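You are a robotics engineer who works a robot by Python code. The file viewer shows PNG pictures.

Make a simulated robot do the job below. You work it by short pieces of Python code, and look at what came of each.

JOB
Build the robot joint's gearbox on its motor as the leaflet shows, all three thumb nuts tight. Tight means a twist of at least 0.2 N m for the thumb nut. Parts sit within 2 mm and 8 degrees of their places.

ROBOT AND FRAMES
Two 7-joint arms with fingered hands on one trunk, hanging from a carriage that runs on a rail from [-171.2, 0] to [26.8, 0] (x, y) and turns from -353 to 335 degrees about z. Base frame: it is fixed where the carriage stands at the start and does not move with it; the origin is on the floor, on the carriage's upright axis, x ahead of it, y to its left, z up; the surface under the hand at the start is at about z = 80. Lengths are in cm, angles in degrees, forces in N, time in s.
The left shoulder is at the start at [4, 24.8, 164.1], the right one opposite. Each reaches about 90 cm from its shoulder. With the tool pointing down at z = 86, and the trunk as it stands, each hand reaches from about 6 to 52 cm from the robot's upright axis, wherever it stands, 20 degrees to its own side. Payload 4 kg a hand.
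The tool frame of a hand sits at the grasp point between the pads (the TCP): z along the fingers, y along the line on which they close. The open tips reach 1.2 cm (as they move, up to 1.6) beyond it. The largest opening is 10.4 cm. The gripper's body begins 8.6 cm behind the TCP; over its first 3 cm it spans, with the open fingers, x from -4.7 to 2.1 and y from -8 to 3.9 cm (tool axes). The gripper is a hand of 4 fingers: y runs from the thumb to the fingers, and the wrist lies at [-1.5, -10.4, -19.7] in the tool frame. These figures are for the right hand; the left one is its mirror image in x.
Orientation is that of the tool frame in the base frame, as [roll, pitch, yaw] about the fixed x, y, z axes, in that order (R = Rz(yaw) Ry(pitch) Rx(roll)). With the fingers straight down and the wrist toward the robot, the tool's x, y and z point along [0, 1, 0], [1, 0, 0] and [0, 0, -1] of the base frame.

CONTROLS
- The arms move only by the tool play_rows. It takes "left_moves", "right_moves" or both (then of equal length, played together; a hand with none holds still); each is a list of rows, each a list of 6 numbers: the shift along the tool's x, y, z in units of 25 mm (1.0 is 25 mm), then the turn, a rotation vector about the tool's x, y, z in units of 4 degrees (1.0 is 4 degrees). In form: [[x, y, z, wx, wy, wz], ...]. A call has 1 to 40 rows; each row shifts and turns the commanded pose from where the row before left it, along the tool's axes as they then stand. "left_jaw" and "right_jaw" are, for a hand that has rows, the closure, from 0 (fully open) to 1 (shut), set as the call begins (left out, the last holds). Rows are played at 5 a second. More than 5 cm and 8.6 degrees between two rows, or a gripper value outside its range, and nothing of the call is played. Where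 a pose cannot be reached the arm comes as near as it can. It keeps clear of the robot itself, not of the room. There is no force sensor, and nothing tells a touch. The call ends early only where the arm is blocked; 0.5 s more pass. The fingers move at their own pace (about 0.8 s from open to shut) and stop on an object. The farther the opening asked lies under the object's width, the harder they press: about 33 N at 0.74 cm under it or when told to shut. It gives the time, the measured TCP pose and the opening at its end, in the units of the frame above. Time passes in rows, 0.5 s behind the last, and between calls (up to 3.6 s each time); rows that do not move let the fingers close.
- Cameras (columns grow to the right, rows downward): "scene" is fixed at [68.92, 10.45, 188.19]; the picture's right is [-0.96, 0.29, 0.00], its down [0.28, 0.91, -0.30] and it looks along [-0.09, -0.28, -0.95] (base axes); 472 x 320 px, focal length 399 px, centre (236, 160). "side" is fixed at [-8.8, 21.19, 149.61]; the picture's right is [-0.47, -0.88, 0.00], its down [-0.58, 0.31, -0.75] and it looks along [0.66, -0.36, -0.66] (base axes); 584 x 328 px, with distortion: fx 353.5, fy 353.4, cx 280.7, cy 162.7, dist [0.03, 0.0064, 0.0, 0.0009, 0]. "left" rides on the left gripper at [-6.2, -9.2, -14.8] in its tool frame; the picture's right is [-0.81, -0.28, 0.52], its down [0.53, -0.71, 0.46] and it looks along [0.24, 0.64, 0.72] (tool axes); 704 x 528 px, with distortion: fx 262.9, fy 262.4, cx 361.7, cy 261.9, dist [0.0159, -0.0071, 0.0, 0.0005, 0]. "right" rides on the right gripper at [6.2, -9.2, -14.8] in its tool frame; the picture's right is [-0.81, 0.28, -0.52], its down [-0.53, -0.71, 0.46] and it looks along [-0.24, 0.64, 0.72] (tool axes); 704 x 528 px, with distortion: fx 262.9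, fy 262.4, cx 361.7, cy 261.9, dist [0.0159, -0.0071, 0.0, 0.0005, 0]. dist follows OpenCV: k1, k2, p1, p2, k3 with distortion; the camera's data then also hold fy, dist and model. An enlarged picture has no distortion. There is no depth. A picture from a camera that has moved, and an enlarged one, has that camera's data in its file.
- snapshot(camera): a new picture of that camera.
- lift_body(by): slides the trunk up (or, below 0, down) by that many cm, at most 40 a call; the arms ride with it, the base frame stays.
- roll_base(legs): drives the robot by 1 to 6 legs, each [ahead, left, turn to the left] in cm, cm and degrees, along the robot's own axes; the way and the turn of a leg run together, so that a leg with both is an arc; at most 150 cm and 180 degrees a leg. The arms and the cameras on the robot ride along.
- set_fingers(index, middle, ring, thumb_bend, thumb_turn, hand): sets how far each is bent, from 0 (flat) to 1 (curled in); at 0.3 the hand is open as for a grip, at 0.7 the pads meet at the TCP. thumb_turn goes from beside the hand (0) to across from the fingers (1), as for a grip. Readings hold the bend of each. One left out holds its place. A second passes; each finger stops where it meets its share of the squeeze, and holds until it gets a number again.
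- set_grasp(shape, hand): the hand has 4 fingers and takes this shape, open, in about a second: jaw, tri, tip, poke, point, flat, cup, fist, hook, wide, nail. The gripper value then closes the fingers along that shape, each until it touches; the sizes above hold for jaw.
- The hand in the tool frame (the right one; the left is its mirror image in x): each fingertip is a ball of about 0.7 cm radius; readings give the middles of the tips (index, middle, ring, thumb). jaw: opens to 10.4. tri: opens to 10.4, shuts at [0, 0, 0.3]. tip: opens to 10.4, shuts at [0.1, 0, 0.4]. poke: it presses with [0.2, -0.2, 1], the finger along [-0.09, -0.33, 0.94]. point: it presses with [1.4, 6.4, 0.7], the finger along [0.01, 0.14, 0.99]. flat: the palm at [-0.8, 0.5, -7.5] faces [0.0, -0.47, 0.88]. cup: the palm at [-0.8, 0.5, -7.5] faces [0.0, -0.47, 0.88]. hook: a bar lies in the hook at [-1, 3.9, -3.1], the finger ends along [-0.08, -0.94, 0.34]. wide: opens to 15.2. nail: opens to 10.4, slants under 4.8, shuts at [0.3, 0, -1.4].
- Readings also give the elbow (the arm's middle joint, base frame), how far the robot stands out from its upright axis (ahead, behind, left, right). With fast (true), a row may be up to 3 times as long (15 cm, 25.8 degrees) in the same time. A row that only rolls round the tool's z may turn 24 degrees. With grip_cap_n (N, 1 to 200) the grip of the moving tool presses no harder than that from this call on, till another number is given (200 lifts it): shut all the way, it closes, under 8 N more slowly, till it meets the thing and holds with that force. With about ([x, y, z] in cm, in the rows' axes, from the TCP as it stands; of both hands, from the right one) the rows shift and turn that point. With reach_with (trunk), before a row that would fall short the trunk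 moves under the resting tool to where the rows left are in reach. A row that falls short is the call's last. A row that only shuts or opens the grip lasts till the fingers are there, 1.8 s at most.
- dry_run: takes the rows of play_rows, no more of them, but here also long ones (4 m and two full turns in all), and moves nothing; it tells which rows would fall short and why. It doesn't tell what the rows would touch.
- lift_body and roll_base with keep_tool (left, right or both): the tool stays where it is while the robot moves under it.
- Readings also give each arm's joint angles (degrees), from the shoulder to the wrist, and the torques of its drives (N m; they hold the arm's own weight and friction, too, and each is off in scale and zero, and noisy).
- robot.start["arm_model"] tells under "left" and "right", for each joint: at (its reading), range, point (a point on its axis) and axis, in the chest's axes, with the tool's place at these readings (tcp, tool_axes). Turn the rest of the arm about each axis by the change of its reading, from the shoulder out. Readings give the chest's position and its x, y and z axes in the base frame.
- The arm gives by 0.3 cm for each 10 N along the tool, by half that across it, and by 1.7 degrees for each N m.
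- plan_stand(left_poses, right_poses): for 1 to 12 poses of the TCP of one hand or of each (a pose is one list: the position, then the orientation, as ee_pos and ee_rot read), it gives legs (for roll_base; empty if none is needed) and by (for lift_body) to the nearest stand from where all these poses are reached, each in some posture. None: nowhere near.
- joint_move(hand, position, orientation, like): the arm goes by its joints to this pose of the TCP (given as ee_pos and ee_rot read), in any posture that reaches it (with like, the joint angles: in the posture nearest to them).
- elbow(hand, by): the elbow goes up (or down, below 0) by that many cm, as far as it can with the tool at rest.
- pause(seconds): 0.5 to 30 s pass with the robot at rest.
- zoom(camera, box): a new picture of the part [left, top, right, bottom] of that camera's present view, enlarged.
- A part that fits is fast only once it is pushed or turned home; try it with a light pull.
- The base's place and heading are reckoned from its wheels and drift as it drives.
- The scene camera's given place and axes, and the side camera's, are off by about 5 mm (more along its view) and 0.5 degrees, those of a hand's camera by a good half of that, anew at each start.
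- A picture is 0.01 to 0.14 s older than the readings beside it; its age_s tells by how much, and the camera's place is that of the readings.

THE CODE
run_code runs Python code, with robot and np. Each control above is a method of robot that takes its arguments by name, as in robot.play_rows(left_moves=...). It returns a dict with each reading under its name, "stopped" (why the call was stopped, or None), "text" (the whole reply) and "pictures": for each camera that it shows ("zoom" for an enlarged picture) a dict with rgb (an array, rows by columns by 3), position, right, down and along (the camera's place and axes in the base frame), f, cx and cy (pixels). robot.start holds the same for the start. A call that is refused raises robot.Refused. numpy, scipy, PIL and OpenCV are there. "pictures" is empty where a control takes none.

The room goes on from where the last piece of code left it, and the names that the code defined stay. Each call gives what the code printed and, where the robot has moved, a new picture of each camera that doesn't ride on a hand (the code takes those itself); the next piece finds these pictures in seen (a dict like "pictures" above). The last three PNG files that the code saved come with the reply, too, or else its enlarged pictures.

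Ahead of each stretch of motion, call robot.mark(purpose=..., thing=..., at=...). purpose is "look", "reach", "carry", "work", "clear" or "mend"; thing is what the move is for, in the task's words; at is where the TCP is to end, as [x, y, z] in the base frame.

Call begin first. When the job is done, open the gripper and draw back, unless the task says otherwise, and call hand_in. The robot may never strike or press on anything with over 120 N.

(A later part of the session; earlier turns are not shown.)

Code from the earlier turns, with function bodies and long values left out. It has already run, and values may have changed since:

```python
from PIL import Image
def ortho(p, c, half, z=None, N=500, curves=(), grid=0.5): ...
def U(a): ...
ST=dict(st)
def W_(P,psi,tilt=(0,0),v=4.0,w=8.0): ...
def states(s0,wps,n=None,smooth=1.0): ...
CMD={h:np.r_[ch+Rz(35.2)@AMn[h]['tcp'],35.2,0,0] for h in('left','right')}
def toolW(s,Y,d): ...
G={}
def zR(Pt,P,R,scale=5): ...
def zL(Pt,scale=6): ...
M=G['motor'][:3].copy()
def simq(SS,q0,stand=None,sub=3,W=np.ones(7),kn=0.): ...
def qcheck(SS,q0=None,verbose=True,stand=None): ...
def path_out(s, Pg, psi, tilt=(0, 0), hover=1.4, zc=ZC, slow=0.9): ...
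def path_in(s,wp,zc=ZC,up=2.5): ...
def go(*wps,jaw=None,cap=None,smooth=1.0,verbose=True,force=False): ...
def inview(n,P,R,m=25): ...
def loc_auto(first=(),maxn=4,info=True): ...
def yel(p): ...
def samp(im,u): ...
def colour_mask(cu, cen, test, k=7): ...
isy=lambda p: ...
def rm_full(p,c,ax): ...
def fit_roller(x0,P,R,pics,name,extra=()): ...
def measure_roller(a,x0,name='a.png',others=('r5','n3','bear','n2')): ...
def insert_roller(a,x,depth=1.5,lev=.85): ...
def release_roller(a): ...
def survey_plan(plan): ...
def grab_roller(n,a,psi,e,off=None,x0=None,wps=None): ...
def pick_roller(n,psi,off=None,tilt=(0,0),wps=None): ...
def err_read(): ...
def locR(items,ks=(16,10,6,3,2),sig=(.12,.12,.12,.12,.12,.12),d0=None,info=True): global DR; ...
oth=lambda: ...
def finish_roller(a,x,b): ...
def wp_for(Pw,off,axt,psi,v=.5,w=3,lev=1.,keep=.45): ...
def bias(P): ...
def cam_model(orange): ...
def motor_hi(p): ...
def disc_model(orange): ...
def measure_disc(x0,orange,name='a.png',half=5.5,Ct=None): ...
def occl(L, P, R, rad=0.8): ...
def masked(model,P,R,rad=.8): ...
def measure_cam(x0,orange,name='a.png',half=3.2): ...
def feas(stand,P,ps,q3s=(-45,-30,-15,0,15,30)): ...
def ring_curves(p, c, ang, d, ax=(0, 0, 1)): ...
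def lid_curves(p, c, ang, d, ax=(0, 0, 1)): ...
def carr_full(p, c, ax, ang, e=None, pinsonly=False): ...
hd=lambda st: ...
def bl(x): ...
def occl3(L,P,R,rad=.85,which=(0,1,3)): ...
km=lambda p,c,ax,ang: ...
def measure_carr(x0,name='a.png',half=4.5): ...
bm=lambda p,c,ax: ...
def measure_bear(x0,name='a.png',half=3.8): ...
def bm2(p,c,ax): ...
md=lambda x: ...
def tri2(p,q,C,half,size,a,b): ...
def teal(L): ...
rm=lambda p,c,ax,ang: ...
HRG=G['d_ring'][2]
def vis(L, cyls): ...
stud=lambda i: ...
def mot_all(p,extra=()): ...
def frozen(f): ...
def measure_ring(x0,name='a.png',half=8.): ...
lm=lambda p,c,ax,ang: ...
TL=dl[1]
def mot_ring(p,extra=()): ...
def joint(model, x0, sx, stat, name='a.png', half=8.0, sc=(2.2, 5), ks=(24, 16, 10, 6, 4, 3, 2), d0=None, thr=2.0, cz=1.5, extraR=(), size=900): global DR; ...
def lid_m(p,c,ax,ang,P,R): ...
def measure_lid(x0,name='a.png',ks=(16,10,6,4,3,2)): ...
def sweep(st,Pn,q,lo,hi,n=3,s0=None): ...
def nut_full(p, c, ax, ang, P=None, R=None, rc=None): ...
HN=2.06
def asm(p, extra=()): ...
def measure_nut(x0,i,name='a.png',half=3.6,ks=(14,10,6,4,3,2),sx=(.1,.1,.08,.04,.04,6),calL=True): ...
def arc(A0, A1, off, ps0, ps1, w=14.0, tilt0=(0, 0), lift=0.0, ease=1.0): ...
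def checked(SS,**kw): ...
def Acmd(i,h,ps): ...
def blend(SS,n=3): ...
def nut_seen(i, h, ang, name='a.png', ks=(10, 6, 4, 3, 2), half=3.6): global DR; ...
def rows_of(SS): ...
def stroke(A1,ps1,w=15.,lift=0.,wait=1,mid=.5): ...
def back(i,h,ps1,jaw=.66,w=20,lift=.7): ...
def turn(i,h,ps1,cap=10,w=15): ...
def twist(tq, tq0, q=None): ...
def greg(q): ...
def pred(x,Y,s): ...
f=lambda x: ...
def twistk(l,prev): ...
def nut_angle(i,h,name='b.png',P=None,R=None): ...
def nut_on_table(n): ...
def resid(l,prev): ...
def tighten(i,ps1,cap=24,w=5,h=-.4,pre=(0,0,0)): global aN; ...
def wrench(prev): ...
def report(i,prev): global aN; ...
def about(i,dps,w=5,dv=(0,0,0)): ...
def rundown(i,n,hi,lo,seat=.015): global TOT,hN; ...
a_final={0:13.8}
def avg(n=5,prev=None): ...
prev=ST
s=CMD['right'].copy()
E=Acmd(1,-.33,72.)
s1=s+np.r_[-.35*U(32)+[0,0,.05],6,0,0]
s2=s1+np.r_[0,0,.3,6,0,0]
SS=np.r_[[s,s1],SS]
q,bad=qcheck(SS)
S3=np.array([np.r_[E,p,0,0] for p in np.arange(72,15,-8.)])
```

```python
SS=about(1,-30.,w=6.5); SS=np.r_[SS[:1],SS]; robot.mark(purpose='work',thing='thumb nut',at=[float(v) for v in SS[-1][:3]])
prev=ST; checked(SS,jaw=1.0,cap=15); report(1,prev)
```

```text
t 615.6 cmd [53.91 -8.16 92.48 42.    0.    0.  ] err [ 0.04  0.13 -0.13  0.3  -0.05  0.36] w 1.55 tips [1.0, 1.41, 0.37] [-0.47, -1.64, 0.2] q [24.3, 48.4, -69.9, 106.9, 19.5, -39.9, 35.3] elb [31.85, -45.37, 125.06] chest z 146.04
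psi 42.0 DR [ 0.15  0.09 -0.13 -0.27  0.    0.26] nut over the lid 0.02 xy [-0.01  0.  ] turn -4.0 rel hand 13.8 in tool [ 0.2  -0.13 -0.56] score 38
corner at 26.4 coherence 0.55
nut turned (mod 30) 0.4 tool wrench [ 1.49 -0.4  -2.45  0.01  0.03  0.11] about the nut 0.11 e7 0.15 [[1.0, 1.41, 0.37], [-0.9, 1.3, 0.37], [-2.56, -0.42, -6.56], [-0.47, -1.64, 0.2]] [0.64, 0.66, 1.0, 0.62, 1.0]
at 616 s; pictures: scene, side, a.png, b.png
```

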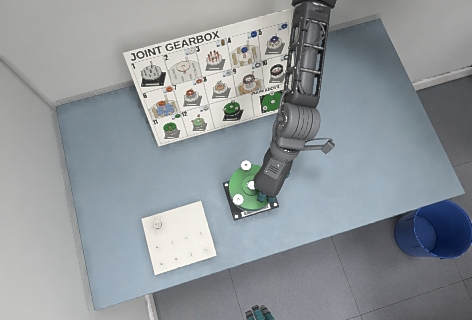

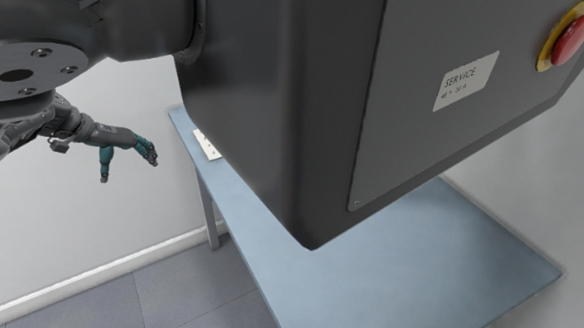

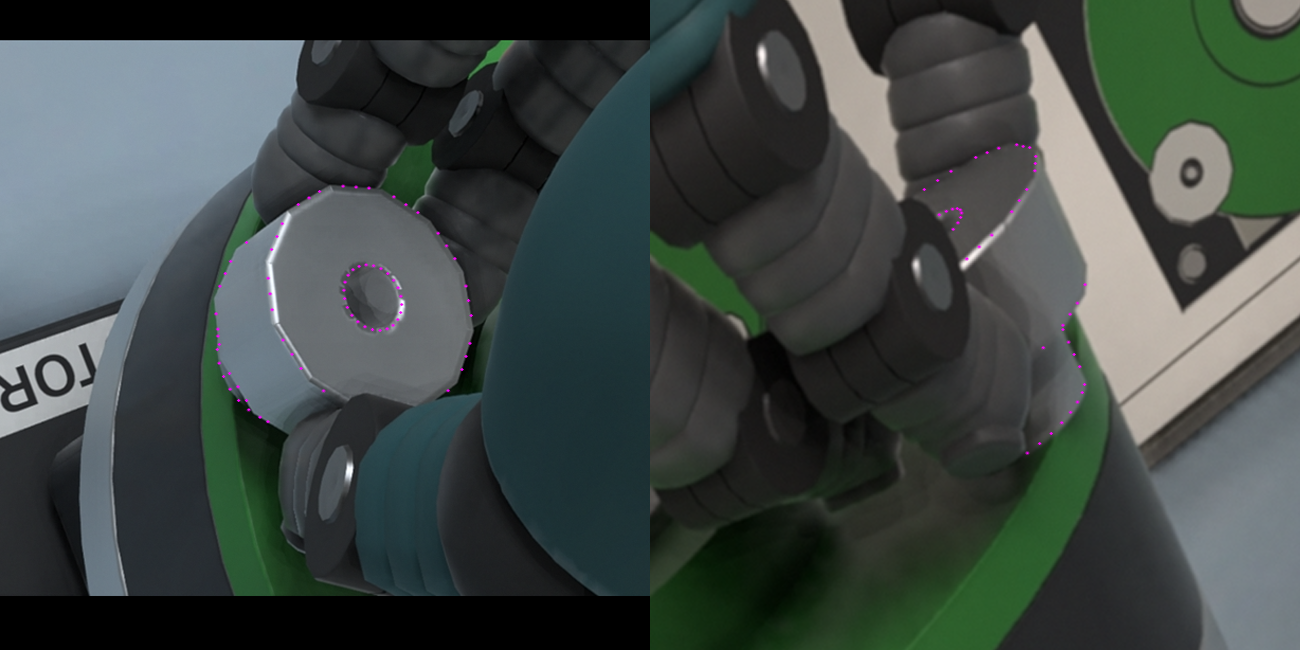

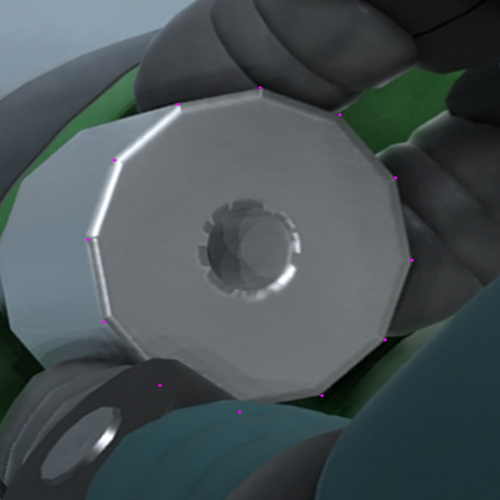

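```python
SS=about(1,-18.,w=6,dv=.36*U(33+90)+[0,0,.05]); SS=np.r_[SS[:1],SS]; robot.mark(purpose='work',thing='thumb nut',at=[float(v) for v in SS[-1][:3]])
prev=ST; checked(SS,cap=21); report(1,prev); X=avg(2,prev)
```

```text
t 616.8 cmd [53.72 -7.86 92.53 24.    0.    0.  ] err [ 0.24 -0.2  -0.16  0.9  -0.22  0.01] w 1.3 tips [1.0, 1.41, 0.37] [-0.53, -1.6, 0.2] q [16.8, 44.1, -63.7, 109.1, 4.7, -51.8, 54.1] elb [29.52, -44.09, 122.33] chest z 146.23
psi 24.0 DR [ 0.36 -0.25 -0.15 -0.4  -0.22  1.02] nut over the lid 0.01 xy [-0.01  0.02] turn -12.3 rel hand 22.6 in tool [ 0.22 -0.18 -0.52] score 42
corner at 16.8 coherence 0.52
nut turned (mod 30) 9.5 tool wrench [ 6.99  0.25 -2.45 -0.   -0.02  0.38] about the nut 0.37 e7 0.56 [[1.0, 1.41, 0.37], [-0.77, 1.23, 0.22], [-2.56, -0.42, -6.56], [-0.53, -1.6, 0.2]] [0.65, 0.66, 1.0, 0.62, 1.0]
[[ 6.99  0.25 -2.45  0.38  0.56]
 [ 7.15 -0.98 -3.67  0.34  0.54]
 [ 7.   -0.63 -3.06  0.35  0.54]]
mean [ 7.047 -0.454 -3.06   0.004 -0.005  0.359  0.547] sd [0.09  0.631 0.612 0.005 0.011 0.021 0.012] tq sd [0.197 0.277 0.163 0.197 0.082 0.035 0.012]
at 618 s; pictures: scene, side, a.png, b.png
```

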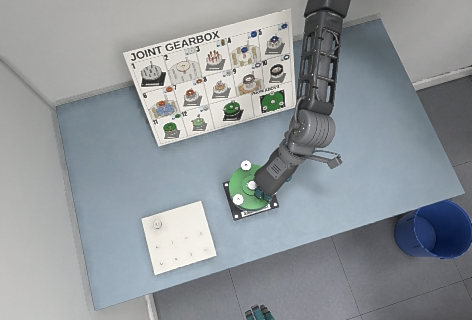

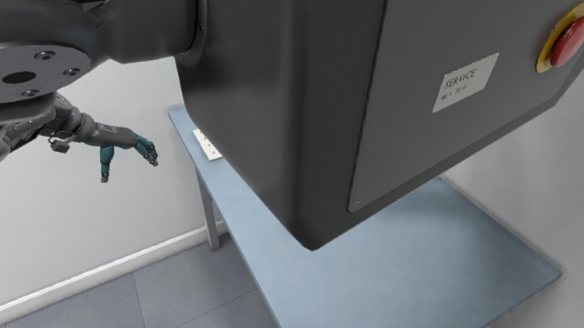

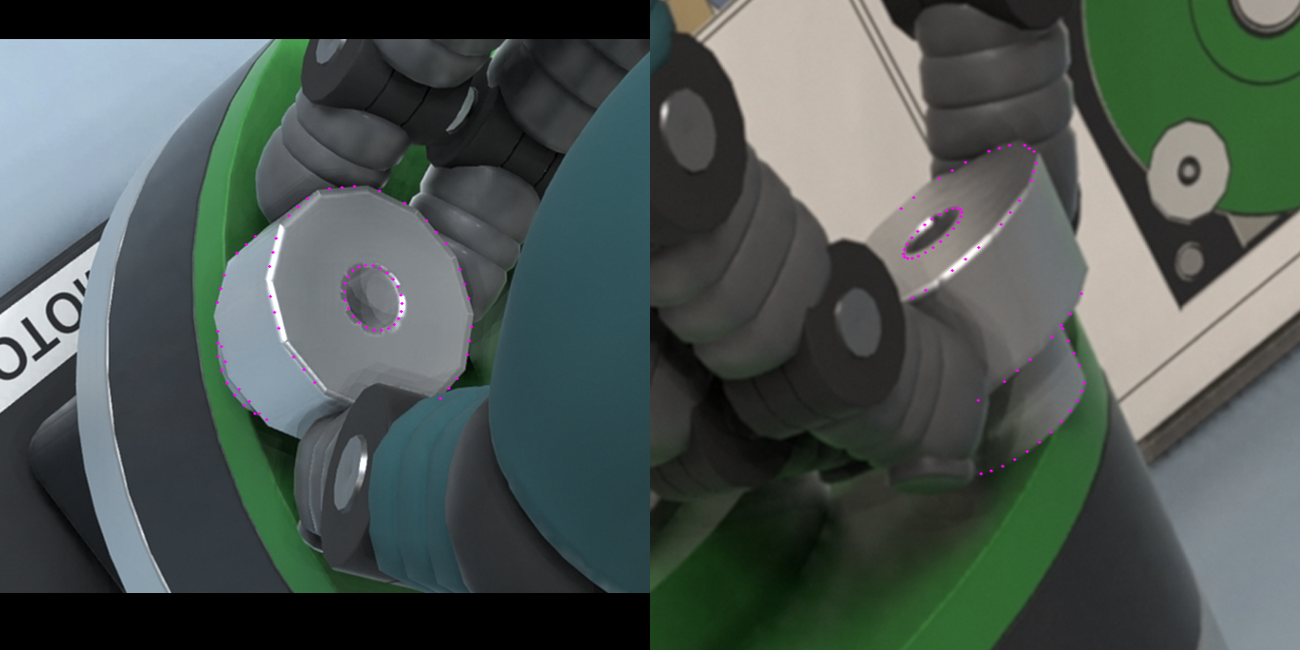

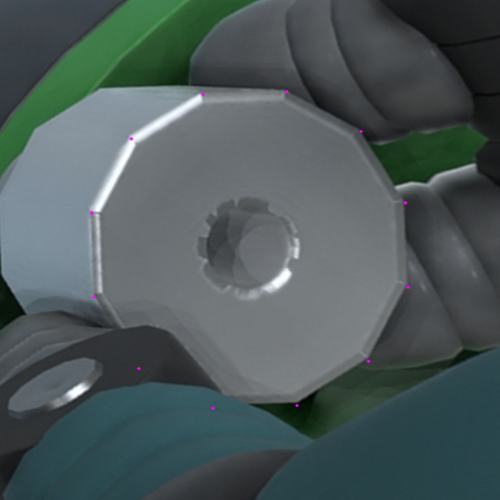

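```python
a_final[1]=16.8
s=CMD['right'].copy(); s1=s+np.r_[-.4*U(24+90)+[0,0,.08],6,0,0]; s2=s1+np.r_[0,0,.4,4,0,0]
SS=np.r_[[s,s1],states(s2,[W_(s2[:3]+[0,0,4.0],s2[3],v=1.6)],smooth=.3)]
Eb=np.array([44.,-12.,105.])
S2=states(SS[-1],[W_(Eb,20.,v=3.2)],smooth=.8)
q,bad=qcheck(np.r_[SS,S2[1:]]); assert not bad
robot.mark(purpose='clear',thing='thumb nut',at=[float(v) for v in Eb])
checked(SS,jaw=.67)
pic1=robot.snapshot(camera='right')
checked(S2,jaw=0.0)
```

```text
BAD end [  9  62 -61 143   1 -69  66] j1min 9 j2 44 62 j4 109 142 |j5| 15 j6 -69 -45 |j7| 65 elbow y -50 step 6 rows 12
Traceback (most recent call last):
  File "code253", line 6, in <module>
    q,bad=qcheck(np.r_[SS,S2[1:]]); assert not bad
                                           ^^^^^^^
AssertionError
at 618 s; pictures: none, as the robot has not moved
```

```python
for Eb,ps in (((47,-4,103),5),((46,0,103),10),((48,-6,104),-5),((45,-3,100),0)):
    S2=states(SS[-1],[W_(np.array(Eb,float),ps,v=3.2)],smooth=.8); print(Eb,ps); qcheck(np.r_[SS,S2[1:]])
```

```text
(47, -4, 103) 5
ok  end [ 12  37 -63 130  -8 -88  70] j1min 12 j2 36 50 j4 109 129 |j5| 15 j6 -87 -45 |j7| 70 elbow y -46 step 9 rows 12
(46, 0, 103) 10
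ok  end [ 14  31 -66 127  -9 -88  67] j1min 14 j2 31 50 j4 109 126 |j5| 15 j6 -88 -45 |j7| 66 elbow y -46 step 8 rows 12
(48, -6, 104) -5
ok  end [ 12  36 -61 130  -9 -94  76] j1min 11 j2 36 50 j4 109 130 |j5| 15 j6 -94 -45 |j7| 75 elbow y -46 step 8 rows 13
(45, -3, 100) 0
ok  end [  8  33 -65 125 -15 -89  75] j1min 7 j2 32 50 j4 109 125 |j5| 15 j6 -88 -45 |j7| 74 elbow y -46 step 9 rows 12
at 618 s; pictures: none, as the robot has not moved
```

```python
Eb=np.array([44.5,0.,104.]); S2=states(SS[-1],[W_(Eb,12.,v=3.2)],smooth=.8)
q,bad=qcheck(np.r_[SS,S2[1:]]); assert not bad
robot.mark(purpose='clear',thing='thumb nut',at=[float(v) for v in Eb])
checked(SS,jaw=.67)
nut_seen(1,0.015,None,name=None); nut_angle(1,0.01,name=None)
checked(S2,jaw=0.0)
def zoomat(cam,box,name):
    z=robot.zoom(camera=cam,box=box)['pictures']['zoom']; Image.fromarray(z['rgb']).save(name); return z
zoomat('scene',[215,150,290,228],'a.png')
P,R=toolW(CMD['right'],G['Y'],err_read())
z=zR(M+[0,0,2.5],P,R,2.5); Image.fromarray(z['rgb']).save('b.png')
z=zL(M+[0,0,2.5],3.5); Image.fromarray(z['rgb']).save('c.png')
```

```text
ok  end [ 14  32 -67 130  -9 -89  66] j1min 13 j2 31 50 j4 109 129 |j5| 15 j6 -89 -45 |j7| 65 elbow y -46 step 7 rows 13
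t 619.5 cmd [53.88 -8.23 97.01 34.    0.    0.  ] err [-0.04 -0.02  0.09  0.2  -0.11  0.17] w 3.51 tips [0.95, 2.53, 0.39] [-0.02, -2.49, 0.37] q [22.1, 50.0, -64.9, 115.9, 15.7, -50.7, 44.0] elb [31.29, -45.86, 125.2] chest z 146.22
psi 34.0 DR [ 0.07  0.11 -0.05 -0.31 -0.15  0.28] nut over the lid 0.015 xy [0.01 0.01] turn 17.2 rel hand 12.9 in tool [ 0.19 -0.02  4.05] score 43
corner at 16.7 coherence 0.62
t 621.2 cmd [ 44.5   0.  104.   12.    0.    0. ] err [0.1  0.13 0.09 0.2  0.27 0.16] w 10.11 tips [0.92, 5.94, 0.29] [-0.01, -6.07, 0.27] q [14.7, 32.1, -67.8, 129.8, -8.1, -89.2, 66.3] elb [28.89, -38.03, 118.57] chest z 146.25
at 621 s; pictures: scene, side, a.png, b.png, c.png
```

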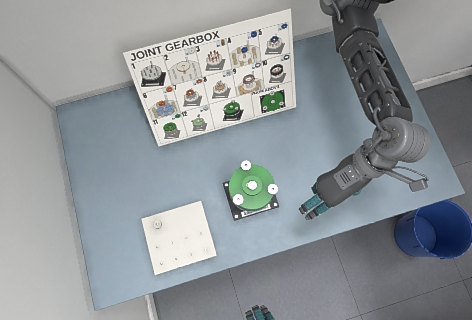

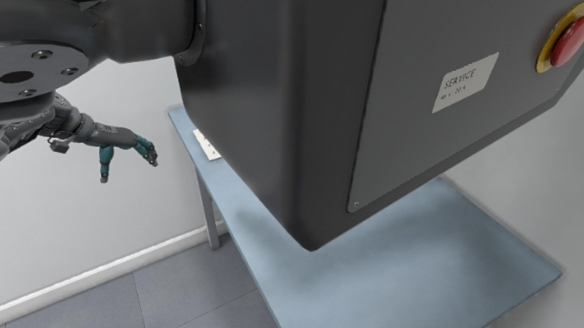

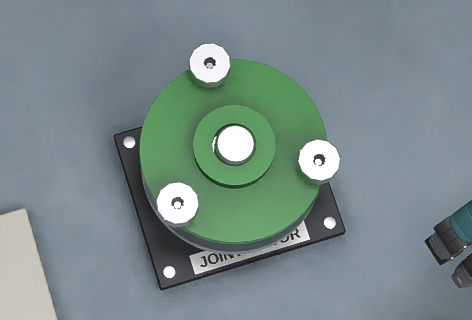

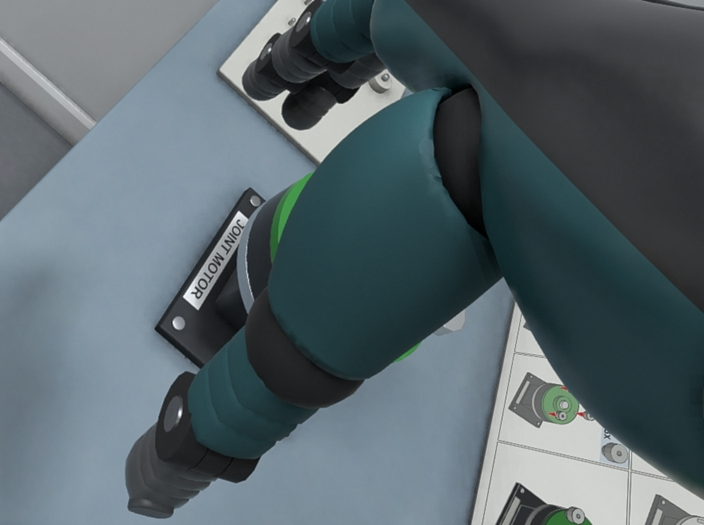

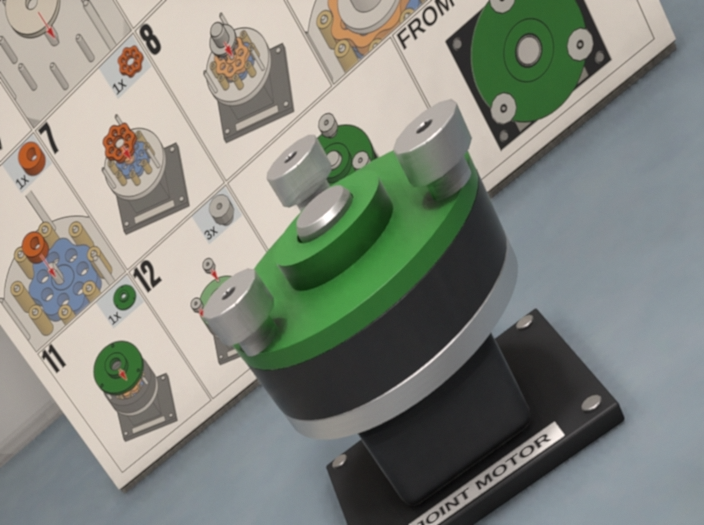

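```python
zoomat('scene',[130,185,230,285],'a.png')
a=robot.start['pictures']['scene']['rgb']; b=seen['scene']['rgb']
Image.fromarray(np.hstack([a,b])).resize((1888,640),Image.LANCZOS).save('b.png')
z=robot.zoom(camera='scene',box=[222,152,286,216])['pictures']['zoom']
ims=[]
for i in range(3):
    c=stud(i)+[0,0,HRG+TL+HN]; zz=zL(c,6); ims.append(ortho(zz,c,2.,N=400,grid=0,curves=[c+1.3*np.array([U(a_final[i]+30*k) for k in range(12)])]))
Image.fromarray(np.hstack(ims)).save('c.png')
```

```text
at 621 s; pictures: a.png, b.png, c.png
```

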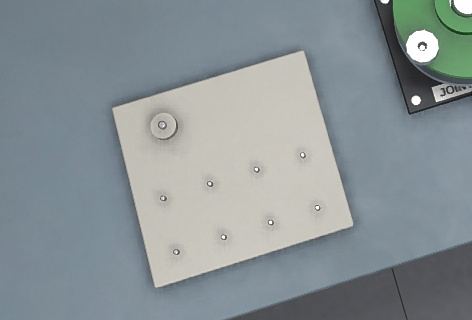

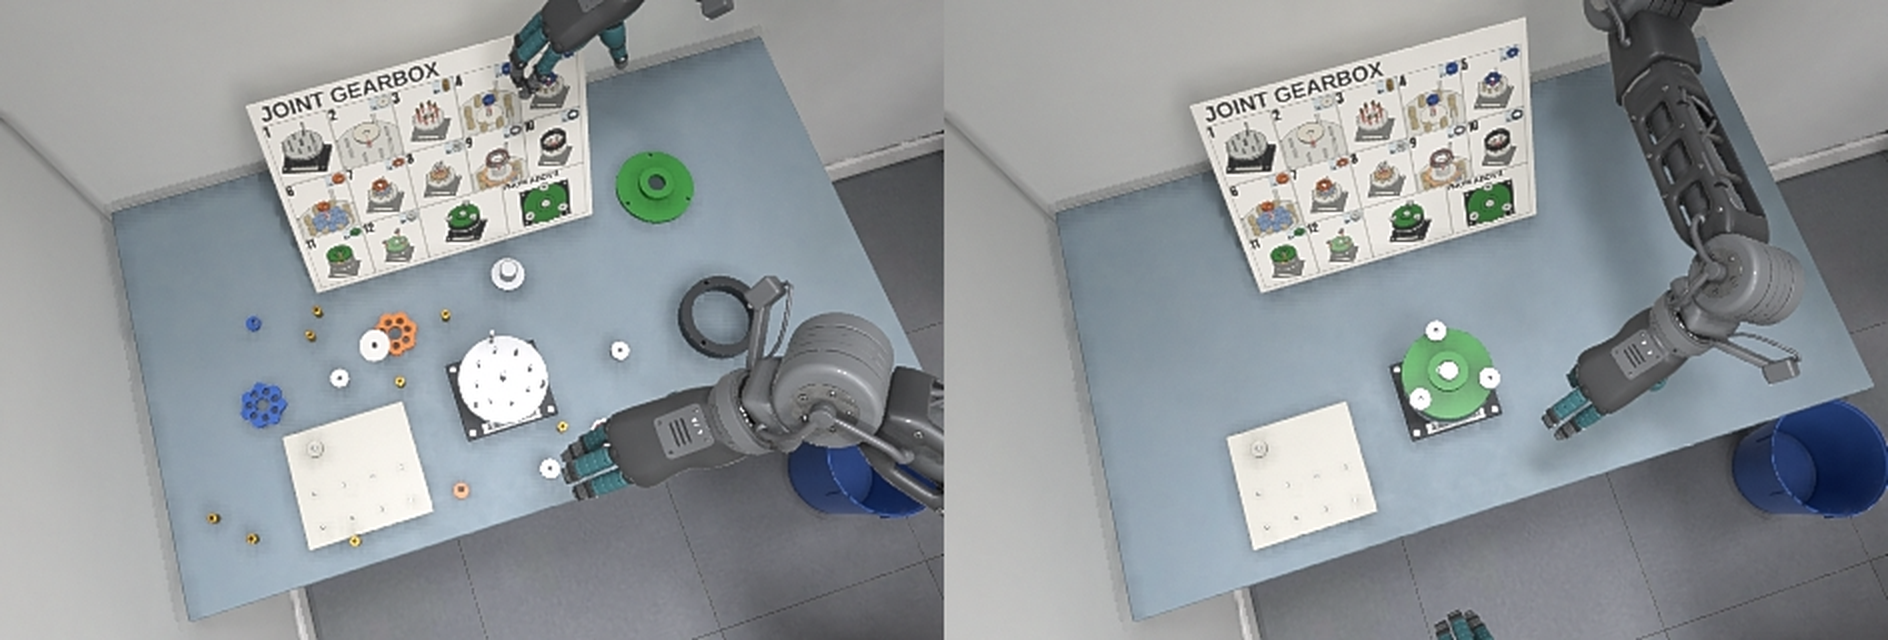

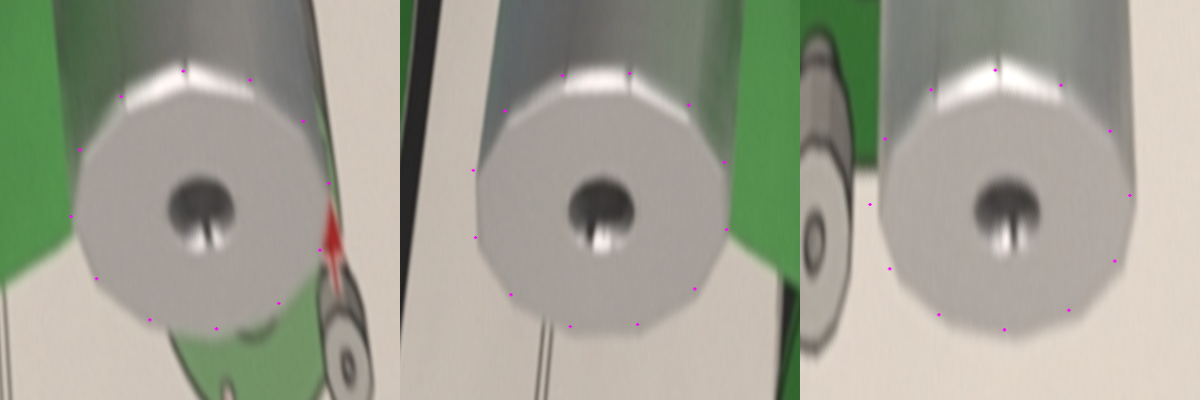

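Request:
hand_in()

```text
Handed in.
```

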